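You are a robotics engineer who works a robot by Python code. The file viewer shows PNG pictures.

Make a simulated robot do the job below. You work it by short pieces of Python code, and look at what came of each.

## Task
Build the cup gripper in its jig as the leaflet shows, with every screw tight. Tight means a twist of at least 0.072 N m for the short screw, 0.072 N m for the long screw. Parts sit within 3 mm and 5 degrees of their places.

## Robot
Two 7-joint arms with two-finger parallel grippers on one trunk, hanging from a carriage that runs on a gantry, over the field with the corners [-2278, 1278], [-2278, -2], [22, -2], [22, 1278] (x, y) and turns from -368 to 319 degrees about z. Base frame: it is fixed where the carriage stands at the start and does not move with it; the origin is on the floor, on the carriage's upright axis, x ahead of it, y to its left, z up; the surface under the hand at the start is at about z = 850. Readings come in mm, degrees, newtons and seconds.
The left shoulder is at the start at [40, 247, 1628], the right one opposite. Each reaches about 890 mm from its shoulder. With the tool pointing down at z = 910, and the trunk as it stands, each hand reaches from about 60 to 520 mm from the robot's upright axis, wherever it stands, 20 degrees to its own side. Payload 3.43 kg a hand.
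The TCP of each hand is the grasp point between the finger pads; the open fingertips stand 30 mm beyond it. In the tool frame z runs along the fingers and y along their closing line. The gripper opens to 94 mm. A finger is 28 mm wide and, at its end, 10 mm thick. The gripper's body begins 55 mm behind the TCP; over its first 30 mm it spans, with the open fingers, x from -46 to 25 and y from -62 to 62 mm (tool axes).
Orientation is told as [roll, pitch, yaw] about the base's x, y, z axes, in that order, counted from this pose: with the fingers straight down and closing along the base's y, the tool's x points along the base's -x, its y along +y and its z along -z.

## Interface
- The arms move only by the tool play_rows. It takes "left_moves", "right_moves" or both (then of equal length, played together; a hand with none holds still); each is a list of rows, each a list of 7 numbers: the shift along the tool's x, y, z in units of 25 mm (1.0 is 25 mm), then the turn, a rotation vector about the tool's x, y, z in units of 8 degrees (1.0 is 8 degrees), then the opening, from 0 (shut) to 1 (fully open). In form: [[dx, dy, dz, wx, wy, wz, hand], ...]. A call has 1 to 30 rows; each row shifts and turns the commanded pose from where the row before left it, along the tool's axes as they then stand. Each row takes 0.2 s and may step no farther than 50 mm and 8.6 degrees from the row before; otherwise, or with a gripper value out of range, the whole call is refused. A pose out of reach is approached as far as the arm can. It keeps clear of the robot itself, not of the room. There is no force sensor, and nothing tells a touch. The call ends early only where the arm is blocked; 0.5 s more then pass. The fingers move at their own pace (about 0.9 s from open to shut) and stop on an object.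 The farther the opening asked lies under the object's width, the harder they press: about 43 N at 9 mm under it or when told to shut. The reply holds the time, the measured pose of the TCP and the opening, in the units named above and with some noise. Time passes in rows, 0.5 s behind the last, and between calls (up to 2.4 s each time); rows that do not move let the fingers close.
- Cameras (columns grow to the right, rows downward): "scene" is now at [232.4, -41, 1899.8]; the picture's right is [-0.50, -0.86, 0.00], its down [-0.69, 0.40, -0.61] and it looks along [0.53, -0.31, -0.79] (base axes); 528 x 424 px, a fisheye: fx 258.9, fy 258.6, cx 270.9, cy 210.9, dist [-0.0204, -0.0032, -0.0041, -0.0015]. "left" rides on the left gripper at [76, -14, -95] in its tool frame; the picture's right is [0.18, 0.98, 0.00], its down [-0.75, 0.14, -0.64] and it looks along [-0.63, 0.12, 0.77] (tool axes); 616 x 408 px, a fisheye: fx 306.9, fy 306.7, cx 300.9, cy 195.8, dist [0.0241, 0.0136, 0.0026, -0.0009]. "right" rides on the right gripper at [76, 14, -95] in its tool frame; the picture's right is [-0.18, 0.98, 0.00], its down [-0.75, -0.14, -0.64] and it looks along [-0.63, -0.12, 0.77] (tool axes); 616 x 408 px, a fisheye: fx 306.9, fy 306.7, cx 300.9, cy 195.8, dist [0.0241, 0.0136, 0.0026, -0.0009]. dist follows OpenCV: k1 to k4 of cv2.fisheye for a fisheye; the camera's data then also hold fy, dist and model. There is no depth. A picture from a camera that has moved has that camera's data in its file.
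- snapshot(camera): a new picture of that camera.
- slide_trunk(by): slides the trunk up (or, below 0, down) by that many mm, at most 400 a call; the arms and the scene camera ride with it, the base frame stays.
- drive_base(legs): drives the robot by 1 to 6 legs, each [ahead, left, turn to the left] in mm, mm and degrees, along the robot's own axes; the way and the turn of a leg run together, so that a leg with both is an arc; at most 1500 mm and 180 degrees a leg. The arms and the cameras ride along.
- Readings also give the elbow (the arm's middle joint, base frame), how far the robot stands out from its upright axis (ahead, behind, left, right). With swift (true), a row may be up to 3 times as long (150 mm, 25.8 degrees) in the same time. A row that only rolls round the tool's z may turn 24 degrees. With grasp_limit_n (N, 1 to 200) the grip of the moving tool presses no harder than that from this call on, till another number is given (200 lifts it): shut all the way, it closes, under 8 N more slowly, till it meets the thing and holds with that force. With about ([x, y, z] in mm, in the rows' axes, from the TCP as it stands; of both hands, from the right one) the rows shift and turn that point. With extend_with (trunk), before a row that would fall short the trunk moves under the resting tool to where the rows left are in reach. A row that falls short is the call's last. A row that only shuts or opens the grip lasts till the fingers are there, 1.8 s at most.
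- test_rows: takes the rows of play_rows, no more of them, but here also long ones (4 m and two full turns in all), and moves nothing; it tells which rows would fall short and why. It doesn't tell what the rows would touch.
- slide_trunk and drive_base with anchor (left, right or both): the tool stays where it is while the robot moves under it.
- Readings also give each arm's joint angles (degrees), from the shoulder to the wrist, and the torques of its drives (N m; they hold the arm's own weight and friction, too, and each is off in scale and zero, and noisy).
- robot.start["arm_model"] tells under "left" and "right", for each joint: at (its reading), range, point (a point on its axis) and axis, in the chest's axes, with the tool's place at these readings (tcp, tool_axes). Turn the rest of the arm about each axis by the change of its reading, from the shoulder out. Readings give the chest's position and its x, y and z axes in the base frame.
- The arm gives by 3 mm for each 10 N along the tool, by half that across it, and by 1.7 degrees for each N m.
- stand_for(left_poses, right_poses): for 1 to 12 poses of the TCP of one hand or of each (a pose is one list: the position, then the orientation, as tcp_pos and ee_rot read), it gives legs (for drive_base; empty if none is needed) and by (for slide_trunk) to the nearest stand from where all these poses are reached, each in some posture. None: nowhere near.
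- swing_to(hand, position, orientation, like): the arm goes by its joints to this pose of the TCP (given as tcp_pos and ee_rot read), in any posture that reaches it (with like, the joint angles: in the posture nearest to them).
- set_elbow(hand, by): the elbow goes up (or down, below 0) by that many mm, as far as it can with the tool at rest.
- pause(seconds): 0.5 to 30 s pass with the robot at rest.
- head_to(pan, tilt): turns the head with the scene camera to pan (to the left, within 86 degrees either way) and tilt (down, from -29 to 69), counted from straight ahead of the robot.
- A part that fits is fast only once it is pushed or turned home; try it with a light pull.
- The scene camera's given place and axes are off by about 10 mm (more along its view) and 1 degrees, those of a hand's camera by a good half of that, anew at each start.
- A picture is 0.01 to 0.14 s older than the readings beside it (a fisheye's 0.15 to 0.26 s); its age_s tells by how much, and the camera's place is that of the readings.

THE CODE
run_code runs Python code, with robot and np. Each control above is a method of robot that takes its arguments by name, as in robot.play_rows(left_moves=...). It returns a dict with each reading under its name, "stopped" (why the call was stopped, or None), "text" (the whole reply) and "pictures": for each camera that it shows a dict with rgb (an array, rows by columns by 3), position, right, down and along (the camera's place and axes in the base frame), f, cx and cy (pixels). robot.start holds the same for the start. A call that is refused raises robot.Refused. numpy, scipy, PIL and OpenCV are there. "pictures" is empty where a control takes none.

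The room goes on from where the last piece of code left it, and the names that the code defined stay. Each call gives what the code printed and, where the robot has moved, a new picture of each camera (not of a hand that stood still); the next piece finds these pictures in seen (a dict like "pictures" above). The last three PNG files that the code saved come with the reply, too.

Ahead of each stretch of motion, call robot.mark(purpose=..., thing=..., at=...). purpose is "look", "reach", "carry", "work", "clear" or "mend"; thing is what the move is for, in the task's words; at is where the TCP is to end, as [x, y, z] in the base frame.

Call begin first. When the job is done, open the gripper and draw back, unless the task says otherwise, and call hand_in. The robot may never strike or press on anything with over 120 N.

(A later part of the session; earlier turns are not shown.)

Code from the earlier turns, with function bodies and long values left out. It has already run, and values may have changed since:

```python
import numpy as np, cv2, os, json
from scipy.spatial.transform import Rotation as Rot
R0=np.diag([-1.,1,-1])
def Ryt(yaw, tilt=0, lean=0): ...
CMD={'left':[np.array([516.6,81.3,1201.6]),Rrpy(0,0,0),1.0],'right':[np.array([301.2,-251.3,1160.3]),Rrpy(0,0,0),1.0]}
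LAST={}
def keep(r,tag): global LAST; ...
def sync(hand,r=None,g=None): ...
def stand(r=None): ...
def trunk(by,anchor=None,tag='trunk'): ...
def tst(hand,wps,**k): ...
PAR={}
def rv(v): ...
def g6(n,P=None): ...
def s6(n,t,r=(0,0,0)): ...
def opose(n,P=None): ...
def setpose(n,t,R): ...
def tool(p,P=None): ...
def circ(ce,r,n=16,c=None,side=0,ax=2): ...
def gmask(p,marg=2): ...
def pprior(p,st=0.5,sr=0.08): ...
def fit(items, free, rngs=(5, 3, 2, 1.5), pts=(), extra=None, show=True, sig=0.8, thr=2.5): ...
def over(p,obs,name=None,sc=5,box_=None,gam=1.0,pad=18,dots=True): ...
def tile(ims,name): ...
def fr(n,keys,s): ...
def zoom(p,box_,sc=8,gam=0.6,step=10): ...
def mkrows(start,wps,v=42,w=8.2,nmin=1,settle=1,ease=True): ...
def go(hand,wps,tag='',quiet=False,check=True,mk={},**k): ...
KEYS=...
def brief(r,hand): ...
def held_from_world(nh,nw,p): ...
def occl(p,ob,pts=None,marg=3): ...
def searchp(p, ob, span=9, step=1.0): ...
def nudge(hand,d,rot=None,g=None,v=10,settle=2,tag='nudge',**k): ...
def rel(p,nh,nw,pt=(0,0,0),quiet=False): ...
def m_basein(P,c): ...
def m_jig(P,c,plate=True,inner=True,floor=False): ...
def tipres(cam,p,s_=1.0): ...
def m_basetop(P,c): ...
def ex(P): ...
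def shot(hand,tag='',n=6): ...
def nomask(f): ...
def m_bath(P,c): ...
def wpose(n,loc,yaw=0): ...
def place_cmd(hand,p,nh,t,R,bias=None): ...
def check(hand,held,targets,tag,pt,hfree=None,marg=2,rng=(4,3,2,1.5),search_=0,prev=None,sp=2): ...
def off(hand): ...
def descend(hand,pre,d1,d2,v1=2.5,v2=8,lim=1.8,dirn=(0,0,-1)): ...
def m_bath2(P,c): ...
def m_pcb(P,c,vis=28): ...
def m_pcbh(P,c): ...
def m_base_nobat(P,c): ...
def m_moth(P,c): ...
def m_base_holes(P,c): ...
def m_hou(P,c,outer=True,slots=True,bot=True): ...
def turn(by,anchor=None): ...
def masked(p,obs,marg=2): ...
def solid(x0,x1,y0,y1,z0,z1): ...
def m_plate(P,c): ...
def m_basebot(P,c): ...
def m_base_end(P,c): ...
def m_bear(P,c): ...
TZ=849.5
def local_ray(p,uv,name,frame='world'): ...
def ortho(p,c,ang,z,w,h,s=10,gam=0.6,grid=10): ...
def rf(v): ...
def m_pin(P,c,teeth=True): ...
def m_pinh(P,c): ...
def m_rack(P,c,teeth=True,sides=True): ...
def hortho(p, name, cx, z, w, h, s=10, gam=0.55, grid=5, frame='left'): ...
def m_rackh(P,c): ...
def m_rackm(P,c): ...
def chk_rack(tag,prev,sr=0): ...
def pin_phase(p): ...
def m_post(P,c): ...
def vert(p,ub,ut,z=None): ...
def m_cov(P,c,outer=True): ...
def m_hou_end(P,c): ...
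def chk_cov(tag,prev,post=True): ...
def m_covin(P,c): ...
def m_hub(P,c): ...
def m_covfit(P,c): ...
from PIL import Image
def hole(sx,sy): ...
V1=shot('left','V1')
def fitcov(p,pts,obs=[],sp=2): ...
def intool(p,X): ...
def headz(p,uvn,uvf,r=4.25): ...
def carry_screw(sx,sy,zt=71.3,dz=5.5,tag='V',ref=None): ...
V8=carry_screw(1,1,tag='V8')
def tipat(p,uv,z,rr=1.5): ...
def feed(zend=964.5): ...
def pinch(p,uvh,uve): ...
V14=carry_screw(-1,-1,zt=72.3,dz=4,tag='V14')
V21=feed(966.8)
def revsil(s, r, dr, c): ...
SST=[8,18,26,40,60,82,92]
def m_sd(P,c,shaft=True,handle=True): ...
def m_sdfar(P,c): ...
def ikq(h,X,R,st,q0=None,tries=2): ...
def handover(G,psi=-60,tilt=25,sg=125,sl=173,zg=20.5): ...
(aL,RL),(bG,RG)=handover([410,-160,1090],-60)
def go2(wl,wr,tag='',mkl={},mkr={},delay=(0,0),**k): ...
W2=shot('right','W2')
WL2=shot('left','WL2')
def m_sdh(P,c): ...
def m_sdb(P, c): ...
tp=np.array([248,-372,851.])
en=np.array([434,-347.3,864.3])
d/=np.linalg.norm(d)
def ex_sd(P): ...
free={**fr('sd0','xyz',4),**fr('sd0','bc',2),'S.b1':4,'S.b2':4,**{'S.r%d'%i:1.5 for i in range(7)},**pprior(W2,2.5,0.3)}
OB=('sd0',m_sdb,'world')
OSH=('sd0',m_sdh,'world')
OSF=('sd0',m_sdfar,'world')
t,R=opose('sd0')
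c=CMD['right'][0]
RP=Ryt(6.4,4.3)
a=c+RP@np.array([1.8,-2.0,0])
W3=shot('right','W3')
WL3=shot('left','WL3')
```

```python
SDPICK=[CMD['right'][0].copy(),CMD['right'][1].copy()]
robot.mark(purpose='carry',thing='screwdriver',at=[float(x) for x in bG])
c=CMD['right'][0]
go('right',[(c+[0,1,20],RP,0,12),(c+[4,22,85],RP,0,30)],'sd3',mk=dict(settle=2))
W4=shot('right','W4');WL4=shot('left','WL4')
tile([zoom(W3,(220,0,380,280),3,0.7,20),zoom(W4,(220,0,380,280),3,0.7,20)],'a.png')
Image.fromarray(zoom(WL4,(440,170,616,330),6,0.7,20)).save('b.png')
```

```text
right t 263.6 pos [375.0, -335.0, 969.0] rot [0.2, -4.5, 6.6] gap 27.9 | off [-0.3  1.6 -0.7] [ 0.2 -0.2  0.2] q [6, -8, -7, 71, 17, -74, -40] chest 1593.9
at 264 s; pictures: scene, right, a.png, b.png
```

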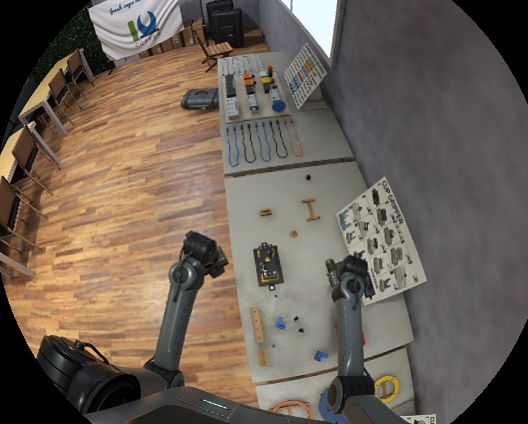

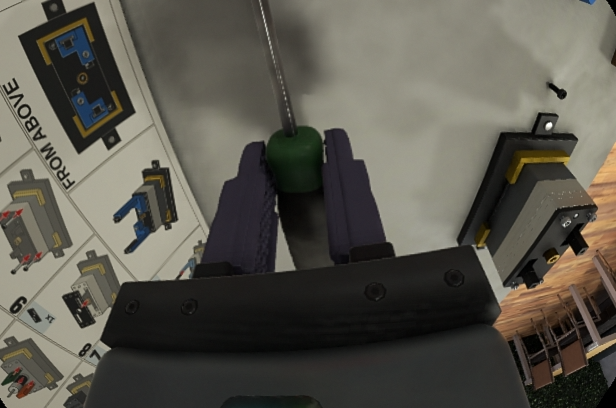

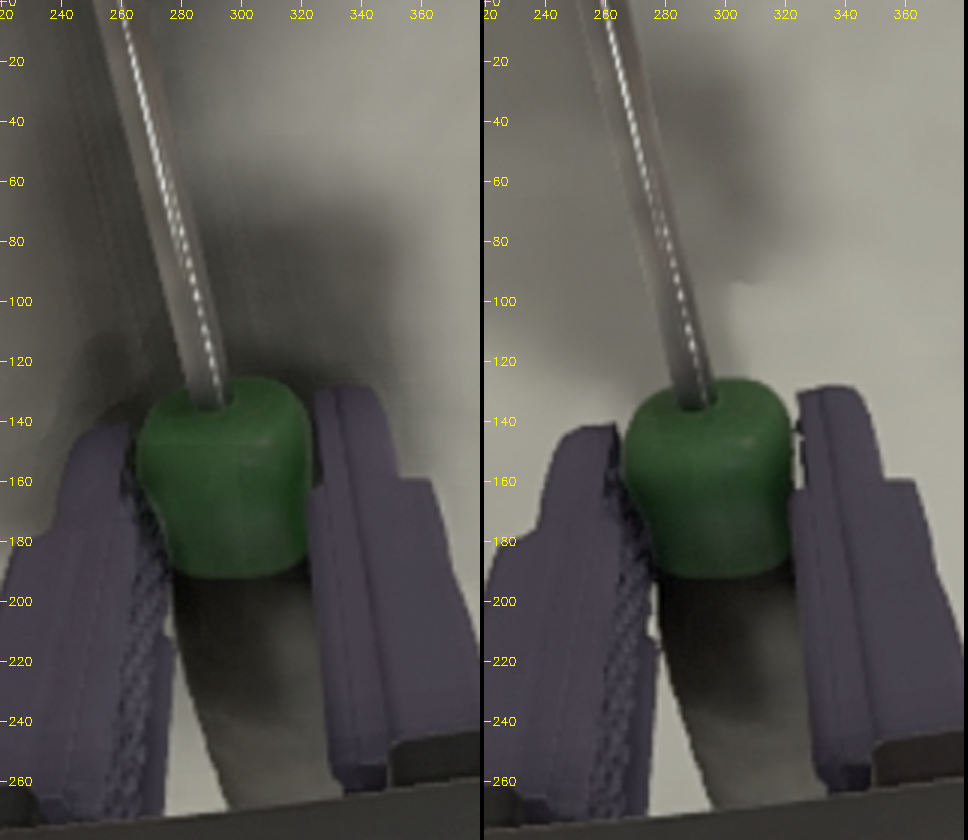

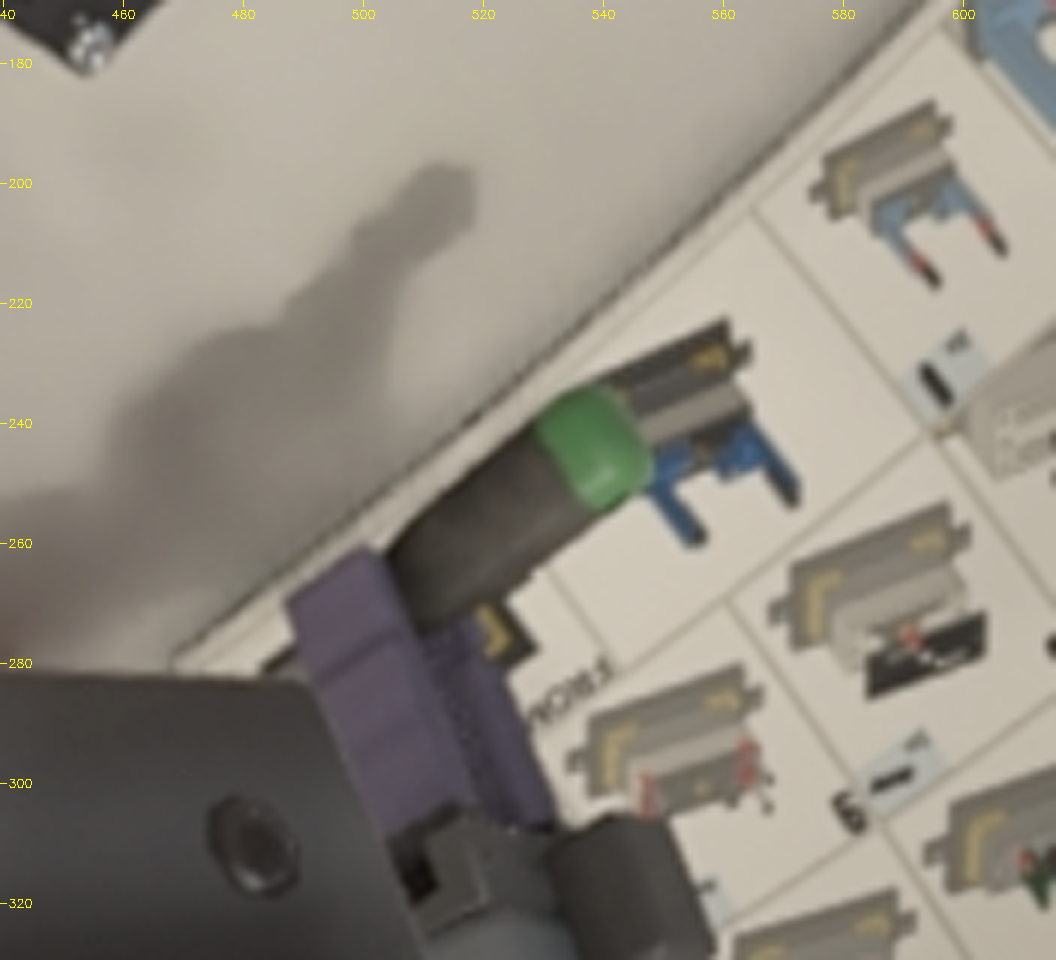

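```python
def path(hand,wps,**mk):
    rows,e=mkrows(CMD[hand],wps,**mk);p,R=CMD[hand][0].copy(),CMD[hand][1].copy();out=[]
    for r in rows: p=p+R@np.array(r[:3])*25;R=R@rv(np.array(r[3:6])*8);out.append((p,R))
    return out
(aL,RL),(bG,RG)=handover([410,-160,1090],-60,sl=180,zg=21.5)
mid=Rot.from_matrix(RP.T@RG).as_rotvec(degrees=True)
wr=[([385,-285,1050],RP@rv(mid*0.35),0),(bG,RG,0)]
wl=[(aL-90*RL[:,2],RL,.6)]
pr_,pl_=path('right',wr,settle=2),path('left',wl,settle=2)
for i in range(max(len(pr_),len(pl_))):
    p,R=pr_[min(i,len(pr_)-1)];a,A=pl_[min(i,len(pl_)-1)]
    print(i,'tip',(p+R@[126,0,21.5]).round(),'cam',(p+R@[100,14,-95]).round(),'end in left',(A.T@(p+R@[-85,0,21.5]-a)).round())
```

```text
0 tip [ 256. -347.  941.] cam [ 263. -332. 1060.] end in left [-143.  348.  128.]
1 tip [ 264. -342.  944.] cam [ 257. -327. 1063.] end in left [-162.  303.  122.]
2 tip [ 275. -335.  949.] cam [ 253. -323. 1066.] end in left [-175.  260.  114.]
3 tip [ 287. -328.  954.] cam [ 251. -318. 1068.] end in left [-182.  217.  104.]
4 tip [ 301. -321.  961.] cam [ 251. -314. 1070.] end in left [-183.  177.   93.]
5 tip [ 316. -309.  956.] cam [ 252. -307. 1058.] end in left [-176.  135.   92.]
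6 tip [ 332. -297.  952.] cam [ 256. -299. 1045.] end in left [-163.   98.   89.]
7 tip [ 349. -284.  951.] cam [ 262. -292. 1034.] end in left [-145.   65.   84.]
8 tip [ 367. -270.  952.] cam [ 271. -283. 1023.] end in left [-122.   37.   79.]
9 tip [ 385. -254.  955.] cam [ 282. -274. 1013.] end in left [-96.  16.  73.]
10 tip [ 404. -238.  960.] cam [ 295. -264. 1005.] end in left [-68.   1.  66.]
11 tip [ 422. -221.  968.] cam [ 310. -254.  998.] end in left [-39.  -7.  60.]
12 tip [ 432. -211.  973.] cam [ 320. -247.  995.] end in left [-16.  -6.  58.]
13 tip [ 437. -206.  976.] cam [ 324. -244.  993.] end in left [-3. -2. 59.]
14 tip [ 437. -206.  976.] cam [ 324. -244.  993.] end in left [ 0.  0. 60.]
15 tip [ 437. -206.  976.] cam [ 324. -244.  993.] end in left [ 0.  0. 60.]
16 tip [ 437. -206.  976.] cam [ 324. -244.  993.] end in left [ 0.  0. 60.]
at 264 s; pictures: none, as the robot has not moved
```

```python
go2(wl,wr,'ho1',mkl=dict(settle=2),mkr=dict(settle=2))
W5=shot('right','W5');WL5=shot('left','WL5')
Image.fromarray(zoom(WL5,(150,0,450,280),3,0.7,20)).save('a.png')
Image.fromarray(zoom(W5,(150,0,450,280),3,0.7,20)).save('b.png')
```

```text
left t 267.8 pos [376.5, -106.0, 1219.8] rot [0.0, -25.0, -60.0] gap 56.8 | off [-2.9  0.9 -1.6] [-0. -0. -0.] q [-8, 7, -34, 128, 21, -93, -20] chest 1594.5
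right t 267.8 pos [391.0, -170.5, 1090.2] rot [-90.0, -65.3, 120.1] gap 27.5 | off [-0.4  0.2  0.2] [0.3 0.2 0.1] q [-9, 3, -9, 75, -48, 17, -42] chest 1594.5
at 268 s; pictures: scene, right, left, a.png, b.png
```

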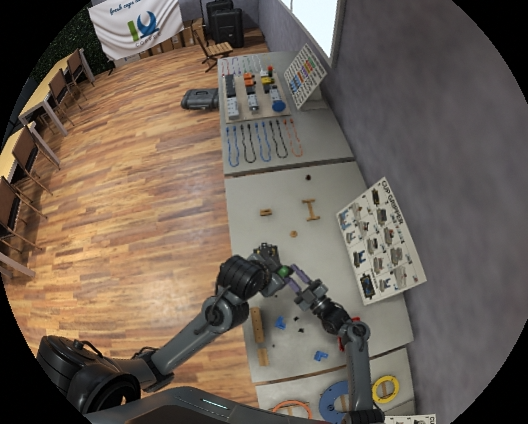

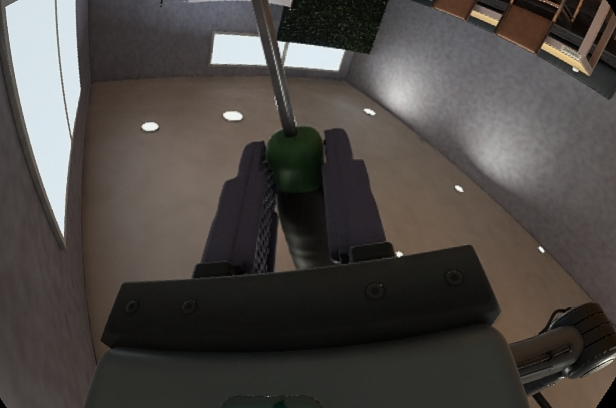

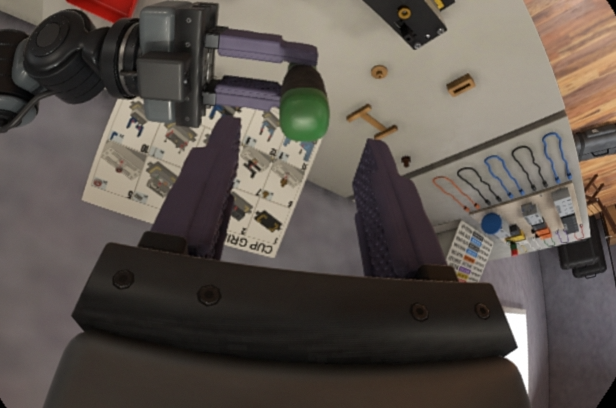

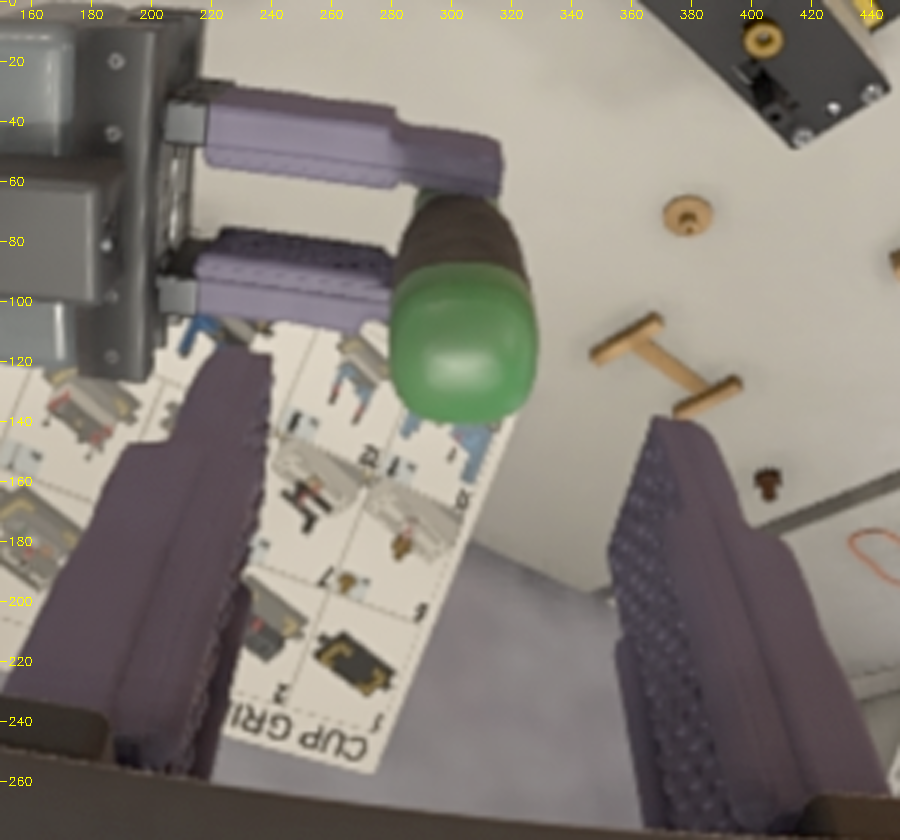

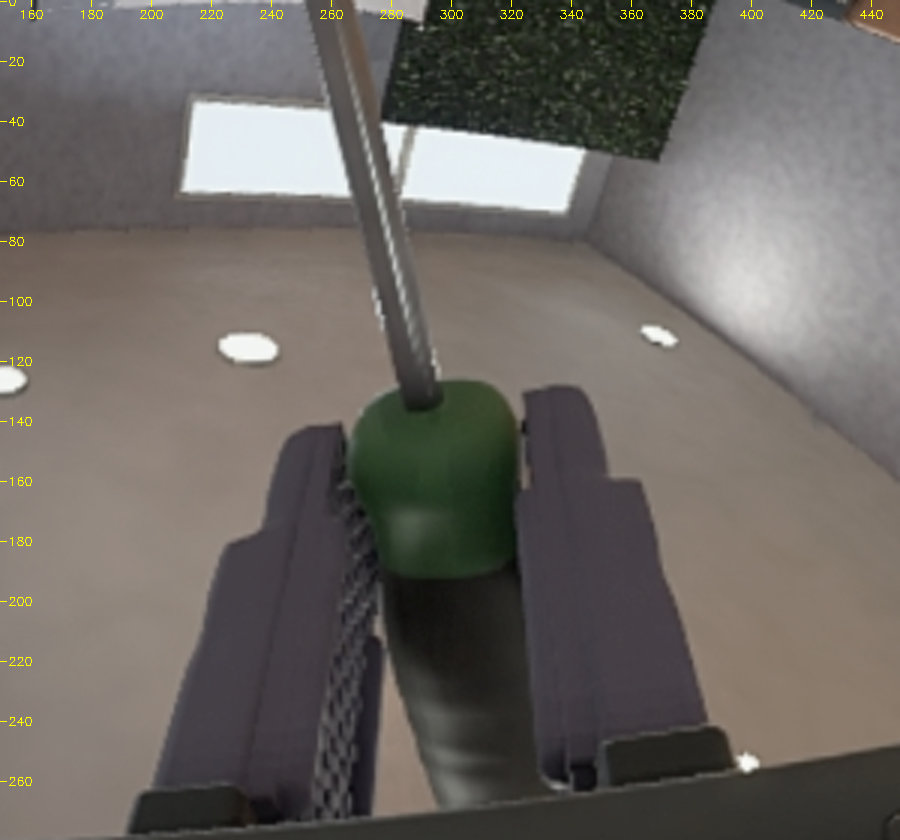

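```python
held_from_world('sdR','sd0',W3)
def axis_in(name,s): t,R=opose(name);return R0@(t+R[:,2]*s)
print([axis_in('sdR',s).round(1) for s in(0,125,190)],g6('sdR'))
# full-precision pose for the lying orientation
t,R=opose('sd0');t0,Q=tool(W3);Q=Q@R0;a=Q.T@(t-t0);d=Q.T@R[:,2];s6('sdR',a,(0,np.degrees(np.arccos(d[2])),np.degrees(np.arctan2(d[1],d[0]))))
print([axis_in('sdR',s).round(1) for s in(0,125,190)])
def m_shaft(P,c): return m_sd(P,c,True,False)
def m_front(P,c):
    u=np.linspace(8,24,6);rr=[P['S.r%d'%i] for i in range(7)];f=lambda u:np.interp(u,SST,rr)
    return revsil(P['S.h']+u,f(u),(f(u+1)-f(u-1))/2,c)
ORS=('sdR',nomask(m_shaft),'right');ORB=('sdR',m_sdb,'right');ORH_=('sdR',m_sdh,'right')
fit([(W5,[ORS,ORB,ORH_]),(W4,[ORS,ORB,ORH_])],{**fr('sdR','xy',2),'sdR.z':.5,'sdR.b':.3,'sdR.c':1.5,'S.rs':.5},rngs=(5,3,2,1.5))
print([axis_in('sdR',s).round(1) for s in(0,125,190)])
t0,Q=tool(W5);tp=t0+Q@axis_in('sdR',0);en=t0+Q@axis_in('sdR',190)
print('in left',intool(WL5,tp).round(1),intool(WL5,en).round(1))
def set_axis(name,tp,en,frame=None):
    if frame: tp,en=R0@tp,R0@en
    d=(en-tp)/np.linalg.norm(en-tp);ax=np.cross([0,0,1],d);w=ax/np.linalg.norm(ax)*np.degrees(np.arccos(d[2]));s6(name,tp,(w[0],w[1],0))
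set_axis('sdL',intool(WL5,tp),intool(WL5,en),True)
OLH=('sdL',m_sdh,'left');OLB=('sdL',m_sdb,'left');OLS=('sdL',nomask(m_shaft),'left')
tile([over(W5,[ORS,ORB,ORH_],sc=3,gam=.6),over(WL5,[OLH,OLB,OLS],sc=7,gam=.7,box_=(260,25,350,150))],'a.png')
```

```text
[array([126.4,  -2. ,  21. ]), array([ 1.4, -1.4, 21.4]), array([-63.6,  -1.1,  21.5])] (array([-126.41859342,   -1.95077843,  -21.04881432]), array([-3.58079332e-01,  9.01393569e+01,  3.34843449e-02]))
[array([126.4,  -2. ,  21. ]), array([ 1.4, -1.4, 21.4]), array([-63.6,  -1.1,  21.5])]
p122:sdR n16 0.25; p122:sdR n6 0.19; p122:sdR n13 0.30; p120:sdR n16 0.76; p120:sdR n6 0.18; p120:sdR n13 0.27;
  sdR x=-124.57(0.63) y=-1.85(0.20) z=-20.97(0.48) b=90.06(0.28) c=0.52(0.14)
  S rs=1.82(0.09)
[array([124.6,  -1.8,  21. ]), array([-0.4, -0.7, 21.1]), array([-65.4,  -0.1,  21.2])]
in left [ -1.5   1.8 268.7] [-0.9  1.5 78.7]
at 268 s; pictures: a.png
```

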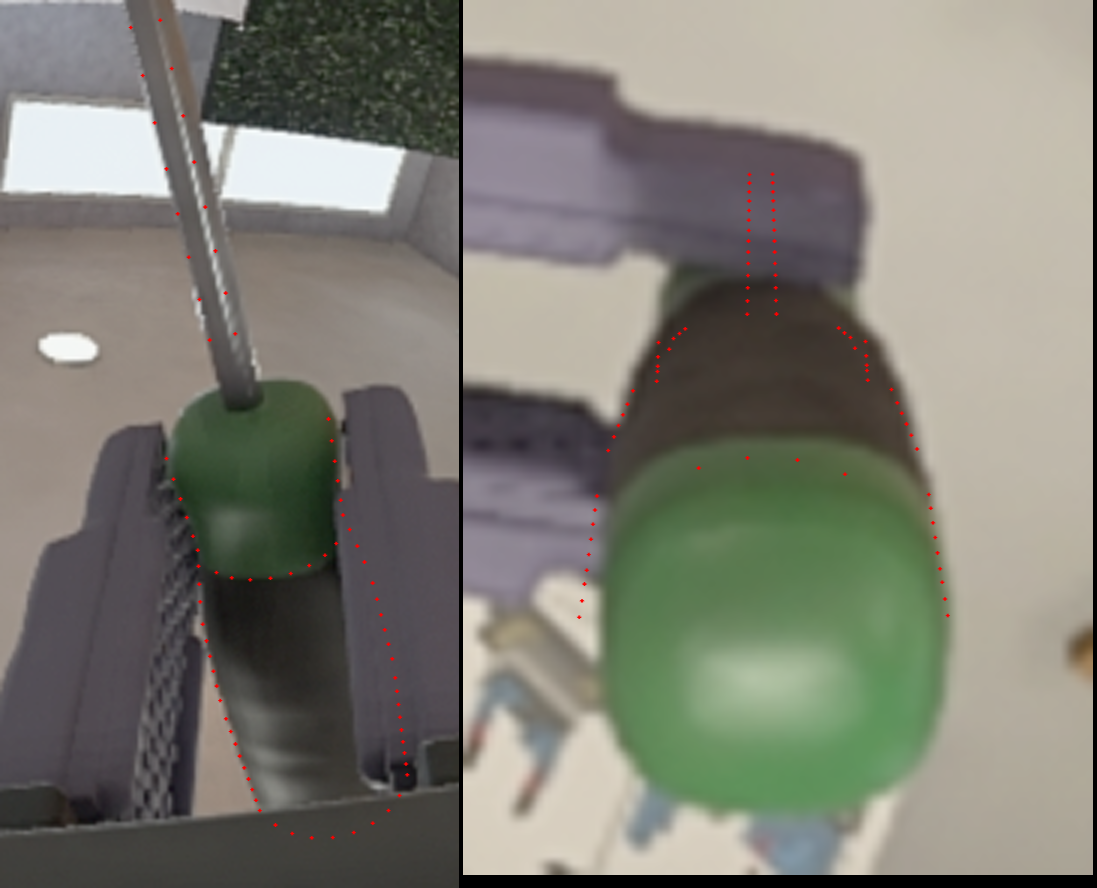

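```python
PAR['S.rs']=2.5
robot.mark(purpose='reach',thing='screwdriver',at=[float(x) for x in aL])
c=CMD['left'][0];a=c+RL@np.array([-1.0,1.6,0])
go('left',[(a+RL[:,2]*25,RL,.55,20),(a+RL[:,2]*88,RL,.48,20)],'ho2',mk=dict(settle=2))
W6=shot('right','W6');WL6=shot('left','WL6')
t0,Q=tool(W6);tp=t0+Q@axis_in('sdR',0);en=t0+Q@axis_in('sdR',190)
print('in left',intool(WL6,tp).round(1),intool(WL6,en).round(1))
set_axis('sdL',intool(WL6,tp),intool(WL6,en),True)
tile([zoom(W6,(200,0,400,290),3,0.6,20),over(WL6,[OLH,OLB,OLS],sc=4,gam=.7,box_=(200,30,400,280))],'a.png')
```

```text
left t 269.7 pos [397.7, -139.5, 1142.3] rot [-0.1, -25.0, -60.0] gap 45.6 | off [-2.1 -0.4  0.2] [-0.   0.1 -0. ] q [-10, -3, -28, 113, 18, -79, -27] chest 1594.5
in left [ 4.000e-01 -1.000e-01  1.814e+02] [ 1.  -0.5 -8.6]
at 270 s; pictures: scene, left, a.png
```

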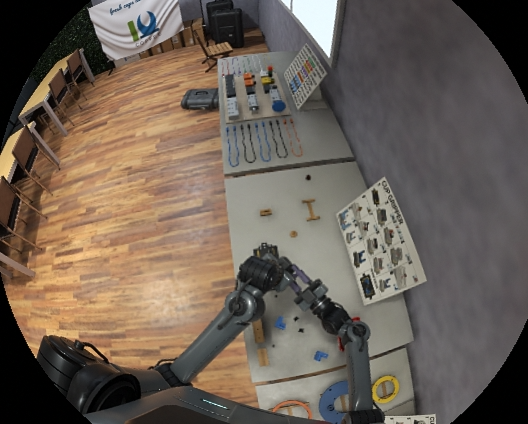

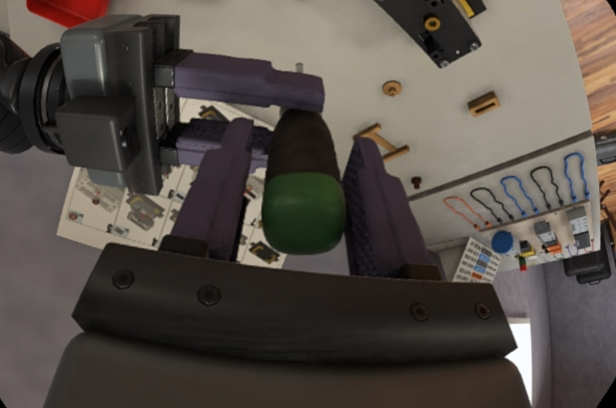

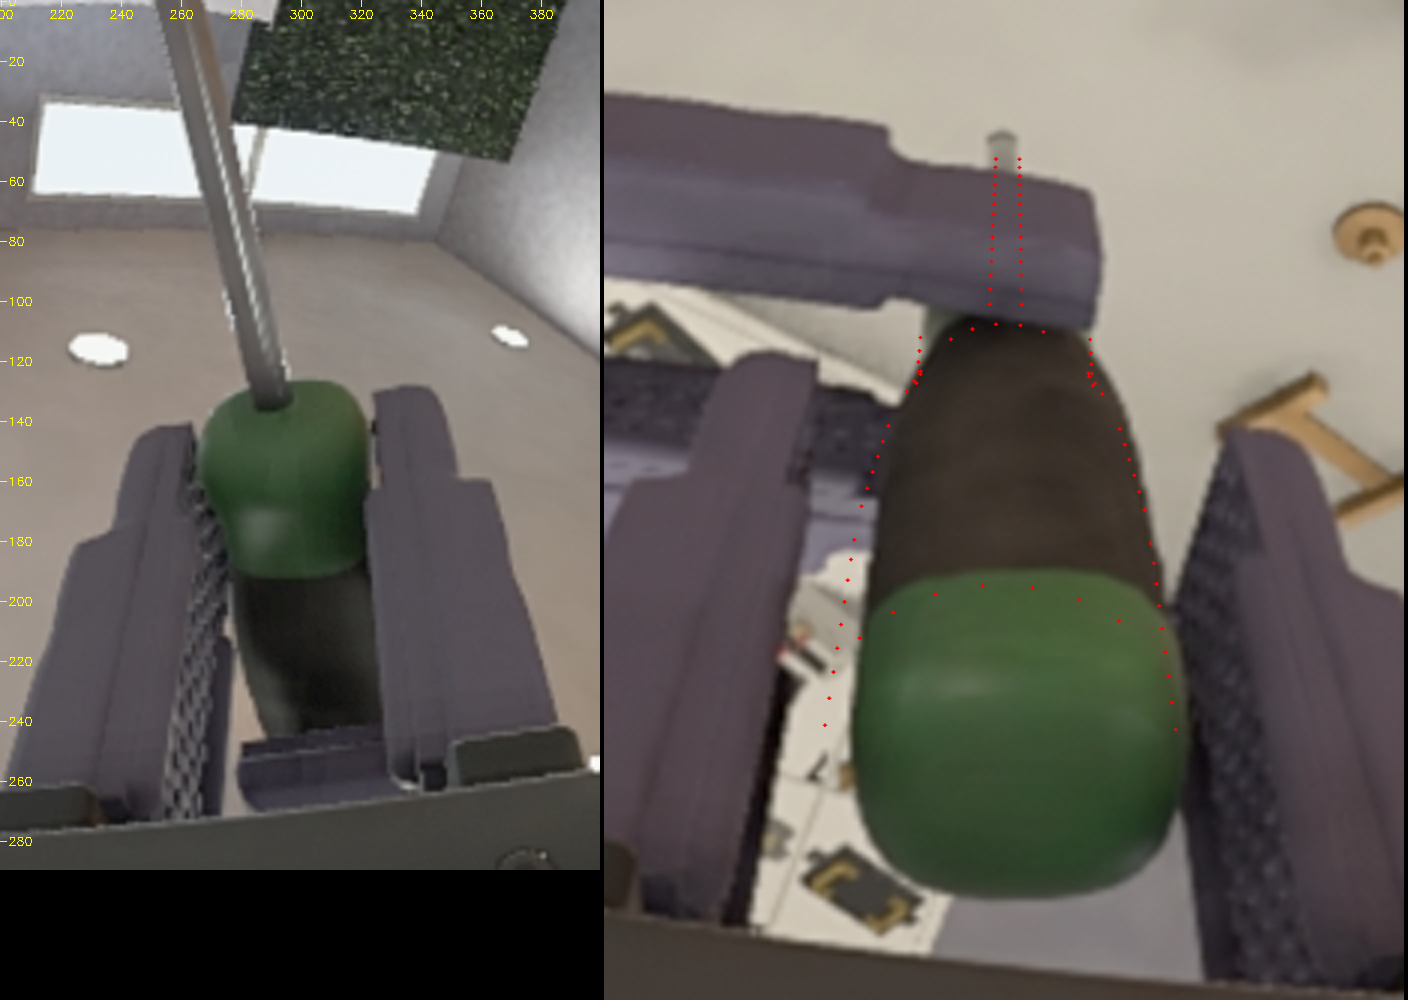

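```python
def se(th,n): c,s=np.cos(th),np.sin(th);return (np.abs(c)**n+np.abs(s)**n)**(-1/n)
TH=np.linspace(0,2*np.pi,145)
def m_hand(P,c,u0=8,u1=92,nu=22,borders=(1,2)):
    rr=[P['S.r%d'%i] for i in range(7)];f=lambda u:np.interp(u,SST,rr);n=P['S.n'];k=se(TH,n);B=np.stack([k*np.cos(TH),k*np.sin(TH)],1)
    N=np.sign(B)*np.abs(B)**(n-1);N/=np.linalg.norm(N,axis=1)[:,None];h=np.sum(N*B,1)
    E=[[],[]];T=[[],[]];V=[[],[]]
    for u in np.linspace(u0,u1,nu):
        r=f(u);dr=(f(u+1)-f(u-1))/2;s=P['S.h']+u;g=N@c[:2]-h*r-h*dr*(c[2]-s)
        for j,sg in enumerate((1,-1)):
            i=np.where((sg*g[:-1]>0)&(sg*g[1:]<=0))[0]
            if len(i): i=i[0];w=g[i]/(g[i]-g[i+1]);b=B[i]*(1-w)+B[i+1]*w;V[j].append(True)
            else: b=B[0];V[j].append(False)
            E[j].append([*(b*r),s]);T[j].append([*(b*dr),1])
    out=[(np.array(E[j]),np.array(T[j]),np.array(V[j])) for j in(0,1)]
    for b in borders:
        s=P['S.b%d'%b];r=f(s-P['S.h']);X=np.c_[B[::4]*r,np.full(37,s)];d=c-X;v=np.sum(d[:,:2]*N[::4],1)/np.linalg.norm(d,axis=1)>0.2
        out.append((X,np.c_[-N[::4,1],N[::4,0],np.zeros(37)],v))
    return out
PAR.update({'S.n':2.8,**{'S.r%d'%i:v for i,v in enumerate([11.8,11,11.3,14,14.8,14.6,14.4])}})
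# world pose of the screwdriver during the hand-over, seen from both hands
t0,Q=tool(W6);tp=t0+Q@axis_in('sdR',0);en=t0+Q@axis_in('sdR',190);z=(en-tp)/190;x=np.cross(Q[:,2],z);x/=np.linalg.norm(x);setpose('sdW',tp,np.stack([x,np.cross(z,x),z],1))
print(g6('sdW'),opose('sdW')[1][:,2],z)
OW=('sdW',lambda P,c:m_hand(P,c,38,92,18,(2,)),'world')
O0=('sd0',m_hand,'world')
def m_far(P,c): E=m_hand(P,c);return [e for e in E[:2] if e[0][:,0].mean()<0]+E[2:]
O0F=('sd0',m_far,'world')
for p in(WL5,WL6): p['mask']=gmask(p,0)
free={**fr('sdW','xyz',3),**fr('sdW','abc',1),**fr('sd0','xyz',2),**fr('sd0','bc',1),'S.n':1,'S.b1':3,'S.b2':3,**{'S.r%d'%i:1.5 for i in range(7)},**pprior(W2,2.5,0.3),**pprior(WL5,.6,.08)}
fit([(W2,[O0]),(WL5,[OW]),(WL6,[OW])]+[(p,[O0F]) for p in(V14,V1,V8,WL2)],free,rngs=(6,4,2,1.5),extra=ex_sd,pts=[(V14,np.array((453.2,256)),'sd0',(0,0,0)),(V21,np.array((482.2,279.8)),'sd0',(0,0,0)),(WL6,np.array((299.4,63.3)),'sdW',(0,0,0))])
t,R=opose('sdW');print([intool(WL6,t+R[:,2]*s).round(1) for s in(0,150,190)],(tool(WL6)[1].T@R).round(3))
tile([over(W2,[O0],sc=4,gam=.7),over(WL5,[OW],sc=7,gam=.7,box_=(260,25,350,150)),over(WL6,[OW],sc=4,gam=.7,box_=(230,30,370,280))],'a.png')
```

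```text
(array([ 435.35333508, -205.68242469,  977.96967396]), array([-4.25903180e-02, -2.51752453e+01, -6.00191346e+01])) [-0.21194774  0.36882769  0.90501066] [-0.21194774  0.36882769  0.90501066]
p116:sd0 n71 0.37; p123:sdW n44 0.22; p125:sdW n38 0.32; p106:sd0 n53 0.28; p93:sd0 n53 0.20; p100:sd0 n50 0.25; p117:sd0 n54 0.78; p106:sd0 n2 0.76; p113:sd0 n2 0.29; p125:sdW n2 0.07; extra n2 0.19;
  sdW x=435.14(0.59) y=-207.52(0.77) z=974.07(1.06) a=-0.73(0.41) b=-25.08(0.20) c=-60.13(0.91)
  sd0 x=247.71(0.63) y=-372.98(0.60) z=850.70(0.41) b=85.74(0.16) c=6.87(0.21)
  S n=2.36(0.11) b1=130.36(0.75) b2=191.04(0.78) r0=12.39(0.45) r1=11.72(0.39) r2=12.09(0.24) r3=14.57(0.22) r4=15.37(0.20) r5=15.27(0.19) r6=15.11(0.24)
  p116 -0.81 -0.98 -2.28 -0.02 -0.03 -0.14
  p123 0.88 0.06 0.39 -0.00 -0.03 0.01
[array([  0.7,  -1.2, 185.6]), array([ 0.9,  0.4, 35.6]), array([ 0.9,  0.8, -4.4])] [[-1.     0.001  0.001]
 [ 0.001  1.     0.011]
 [-0.001  0.011 -1.   ]]
at 270 s; pictures: a.png
```

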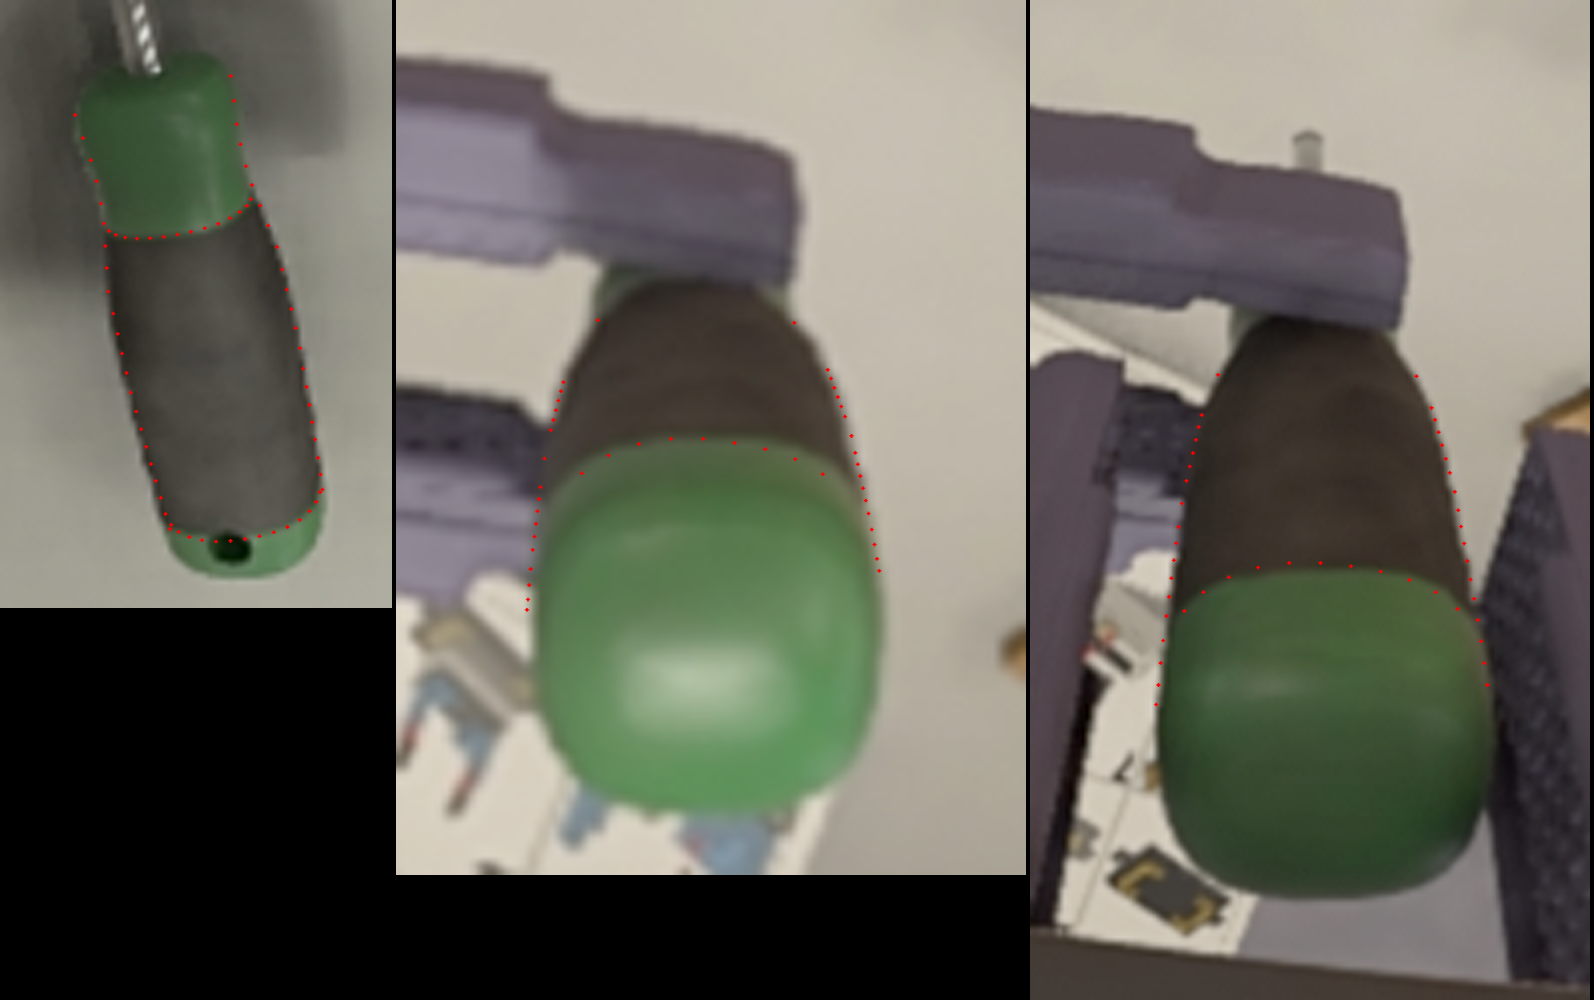

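```python
go('left',[(None,None,0)],mk=dict(settle=1),check=False)
WL7=shot('left','WL7')
assert 26<LAST['left_finger_gap']<33
HO=dict(left=[CMD['left'][0].copy(),CMD['left'][1].copy()],right=[CMD['right'][0].copy(),CMD['right'][1].copy()])
robot.mark(purpose='clear',thing='screwdriver',at=[float(x) for x in CMD['right'][0]-CMD['right'][1][:,2]*120])
c=CMD['right'][0]
go('right',[(None,None,.55),(None,None,.55),(c-RG[:,2]*45,RG,.55,25),(c-RG[:,2]*110+RG[:,0]*75,RG,.55)],'ho3',mk=dict(settle=2,ease=True))
W8=shot('right','W8');WL8=shot('left','WL8')
tile([zoom(WL7,(240,40,370,280),3,0.7,20),zoom(WL8,(240,40,370,280),3,0.7,20)],'a.png')
Image.fromarray(zoom(W8,(200,0,400,290),4,0.7,20)).save('b.png')
```

```text
left t 270.7 pos [398.1, -139.3, 1142.3] rot [-0.5, -25.2, -59.1] gap 30.1 | off [-1.7 -0.2  0.2] [-0.4  0.3  0.7] q [-10, -3, -28, 113, 18, -79, -27] chest 1594.5
right t 273.5 pos [310.7, -252.9, 1021.9] rot [-90.6, -65.0, 120.6] gap 51.4 | off [-1.3  0.3 -0.1] [ 0.1 -0.2  0.1] q [-6, 14, -10, 58, -56, 35, -48] chest 1594.2
at 274 s; pictures: scene, right, left, a.png, b.png
```

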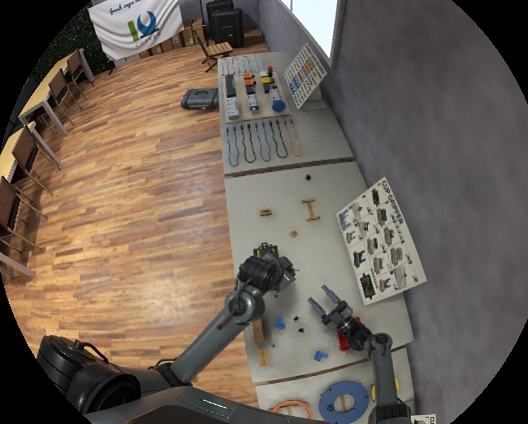

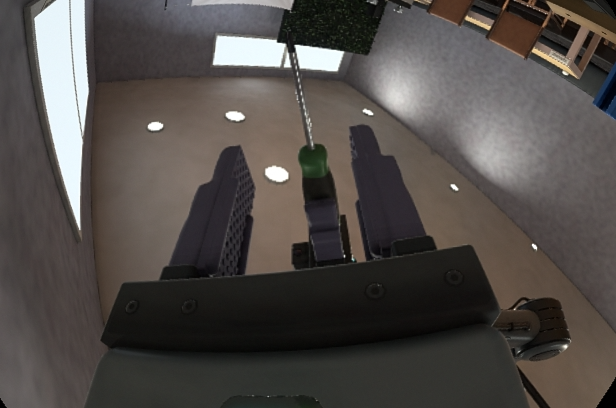

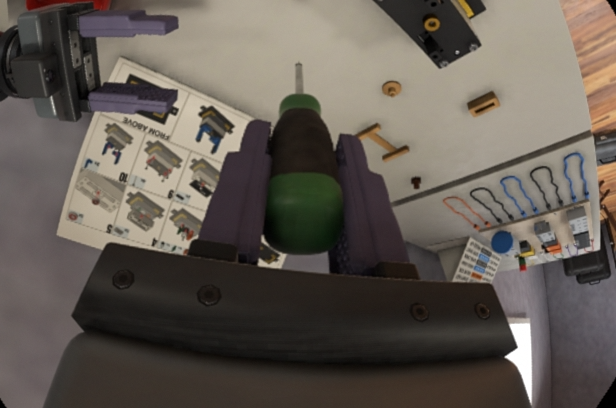

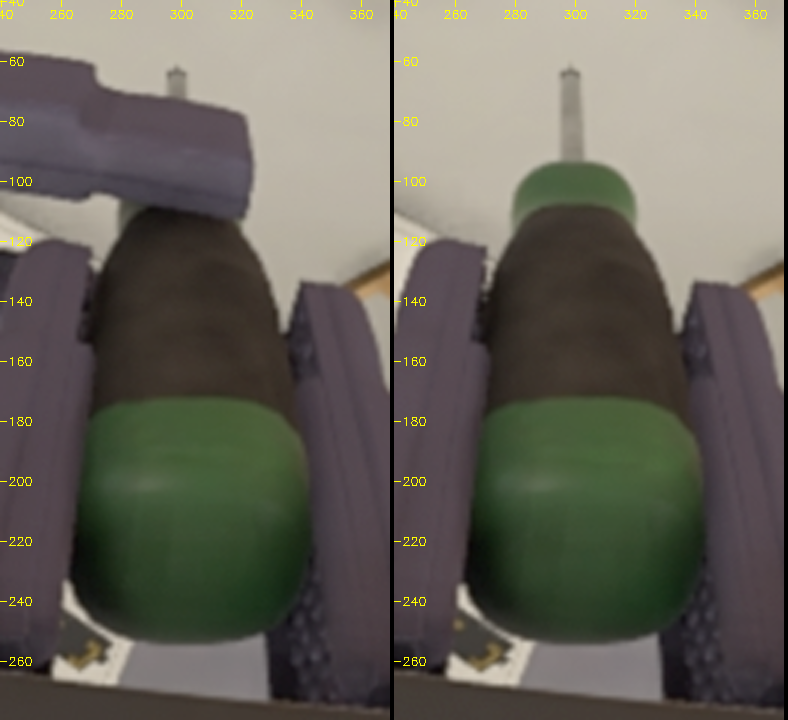

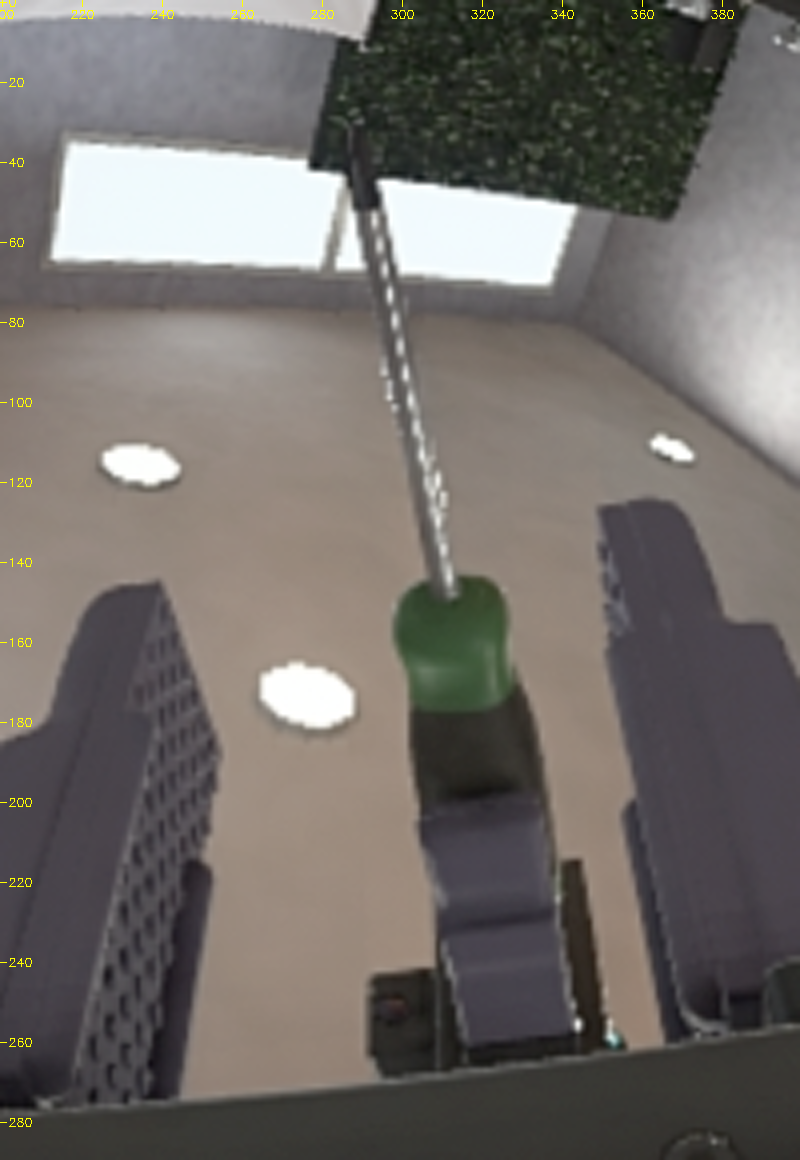

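```python
tile([zoom(W8,(276,20,306,62),20,0.35,5),zoom(WL8,(284,54,314,96),20,1.0,5)],'a.png')
for z in(181,185.5): print(z,tipat(WL8,(298.4,62.6),z,0))
for az,X in((70,[455,-190,994]),(55,[440,-190,994]),(45,[420,-185,994])):
    R=Ryt(az,65);print(az,tst('right',[(X,R,.3)]),np.round(ikq('right',X,R,stand(),q0=LAST['right_joint angles'])[0]))
r=robot.snapshot(camera='left');print({k:v for k,v in r.items() if k not in('pictures','text')})
```

```text
181 [  2.44687009  -2.39443969 181.        ]
185.5 [  1.2331346   -2.22217092 185.5       ]
70 (9, 'every row is in reach') [  46.    6. -105.   28.  -10.   54.   36.]
55 (8, 'every row is in reach') [ 28.  12. -51.  42. -45.  21.  -3.]
45 (7, 'every row is in reach') [ 14.  15. -40.  58. -38.  11.  -1.]
{'stopped': None, 'taken': ''}
at 274 s; pictures: scene, a.png
```

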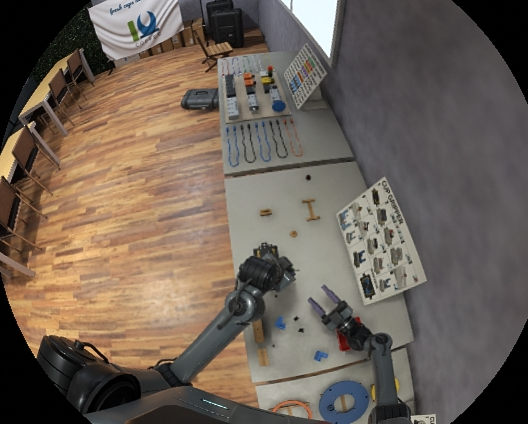

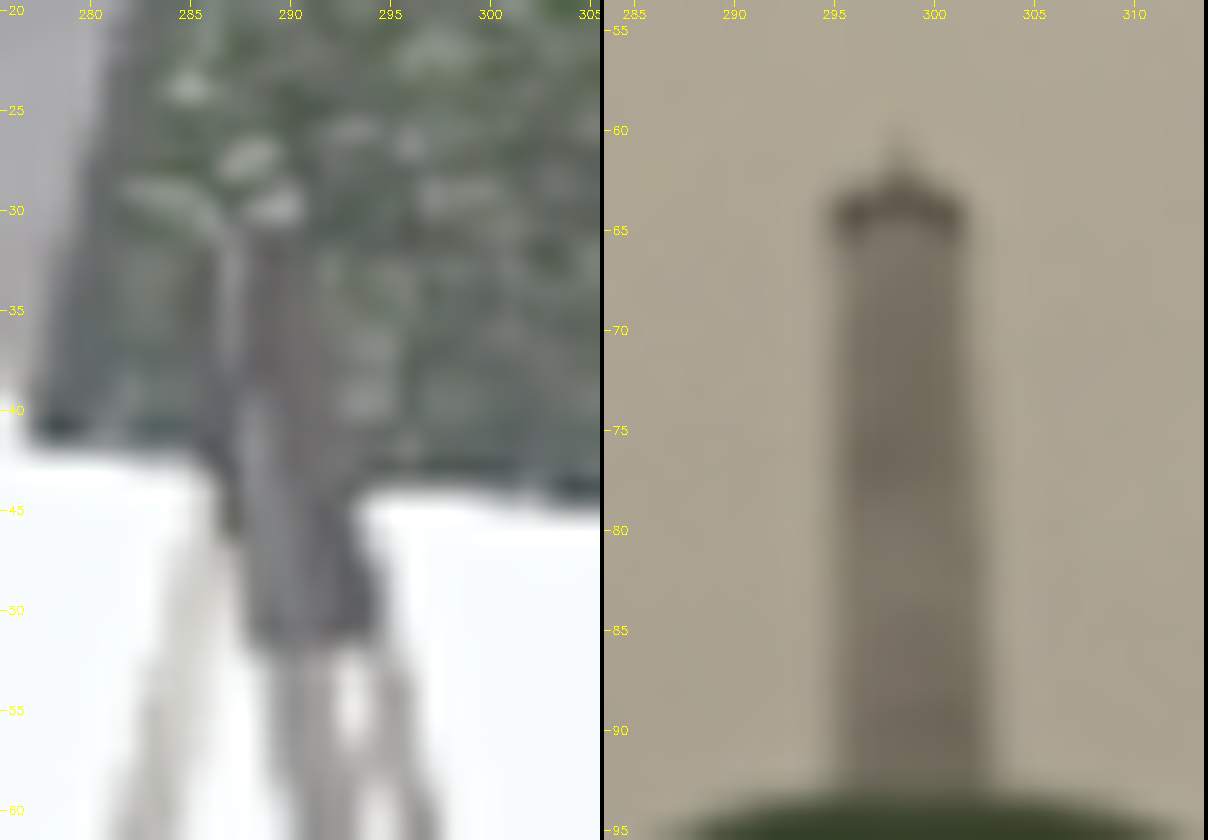

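```python
st=stand()
for ch in(1620,1640,1660):
    s_=(st[0],st[1],st[2],ch);out=[]
    for sx,sy in((-1,-1),(-1,1),(1,1),(1,-1)):
        H=hole(sx,sy);q,e,el=ikq('left',[H[0],H[1],1132],Ryt(-30),s_,q0=LAST['left_joint angles'],tries=1);out.append('%s %.0f'%(np.round(q).astype(int).tolist(),e))
    print(ch,' '.join(out))
    for az,X,tl in((55,[440,-190,994],65),(50,[430,-190,1000],62),(45,[420,-185,1000],62)):
        q,e,el=ikq('right',X,Ryt(az,tl),s_,q0=LAST['right_joint angles']);print('   R',az,np.round(q).astype(int).tolist(),round(e,1))
print(robot.test_rows(left_moves=[[0,0,0,0,0,3,0]]*3,about=[1.4,-2.3,183])['text'][:300])
try: print(robot.test_rows(left_moves=[[0,0,0.02,0,0,3,0]]*3,about=[1.4,-2.3,183])['text'][:300])
except Exception as e: print(e)
```

```text
1620 [13, 1, -38, 89, 47, -102, -13] 0 [9, 5, -36, 95, 45, -103, -14] 0 [19, -2, -21, 78, 39, -98, -23] 0 [21, -5, -18, 75, 18, -96, -4] 0
   R 55 [32, 10, -65, 33, -35, 33, 4] 0.0
   R 50 [23, 14, -49, 47, -39, 16, 0] 0.0
   R 45 [16, 14, -43, 55, -36, 10, -1] 0.0
1640 [11, -1, -34, 87, 40, -98, -10] 0 [8, 3, -35, 91, 47, -100, -17] 0 [17, -3, -15, 77, 16, -95, -5] 0 [25, -4, -7, 66, -48, -92, 51] 0
   R 55 [36, 8, -90, 28, -10, 43, 29] 0.0
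   R 50 [26, 12, -57, 40, -34, 23, 3] 0.0
   R 45 [19, 13, -48, 47, -33, 16, 0] 0.0
1660 [8, -3, -28, 86, 21, -94, 3] 0 [6, 0, -30, 90, 37, -95, -12] 0 [19, -2, -6, 71, -36, -91, 38] 0 [24, -3, -10, 65, -37, -88, 42] 0
   R 55 [34, -2, -97, 10, 0, 51, 38] 5.1
   R 50 [30, 8, -69, 30, -26, 32, 10] 0.0
   R 45 [22, 10, -54, 39, -30, 22, 2] 0.0
every row is in reach
every row is in reach
at 274 s; pictures: scene
```

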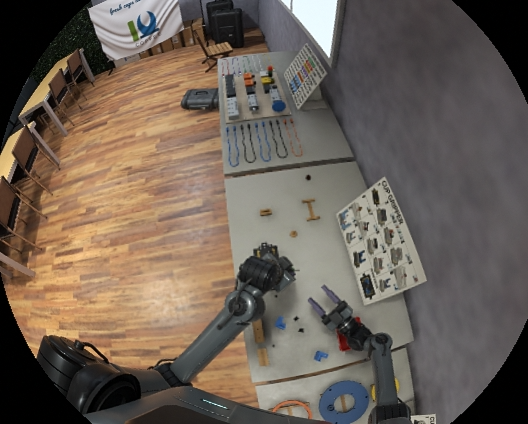

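```python
TIP=np.array([1.4,-2.3,183.5])
robot.mark(purpose='carry',thing='screwdriver',at=[448.,-122.,1130.])
trunk(42)
def tiprows(start,seq):
    # seq: (tip position, rotation); one row each
    p,R,g=start;rows=[]
    for X,Q in seq:
        q=np.array(X,float)-Q@TIP;w=Rot.from_matrix(R.T@Q).as_rotvec(degrees=True)
        if np.hypot(w[0],w[1])<1e-4: w[0]=w[1]=0
        rows.append([float(x) for x in(*(R.T@(q-p)/25),*(w/8),g)]);p,R=q,Q
    return rows,[p,R,g]
def tipnow(): return CMD['left'][0]+CMD['left'][1]@TIP
H=hole(-1,-1);X0=tipnow();Rl=CMD['left'][1];print(X0)
Y0=-40;w=Rot.from_matrix(Rl.T@Ryt(Y0)).as_rotvec(degrees=True)
X1=np.array([H[0],H[1]-6,985.]);seq=[(X0+(X1-X0)*f,Rl@rv(w*f)) for f in(.12,.36,.62,.85)]+[(X1,Ryt(Y0))]
X2=H+[0,0,7.5+7]
YS=128
for f,g in zip(np.array([.1,.235,.37,.505,.64,.775,.9,.975,1]),[.12,.28,.44,.6,.74,.86,.94,.985,1]): seq.append((X1+(X2-X1)*g,Ryt(Y0+(YS-Y0)*f)))
seq+=[seq[-1]]*2
rl,el=tiprows(CMD['left'],seq)
RV=Ryt(50,63);rr,er=mkrows(CMD['right'],[([428,-192,998],RV,.55)],v=30)
rr=[[0,0,0,0,0,0,.55]]*2+rr;rr+=[[0,0,0,0,0,0,.55]]*(len(rl)-len(rr));print(len(rl),len(rr))
print(robot.test_rows(left_moves=rl,right_moves=rr)['text'][:400])
```

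```text
[ 432.81011747 -205.76651043 1008.509145  ]
16 16
every row is in reach
at 275 s; pictures: scene, right, left
```

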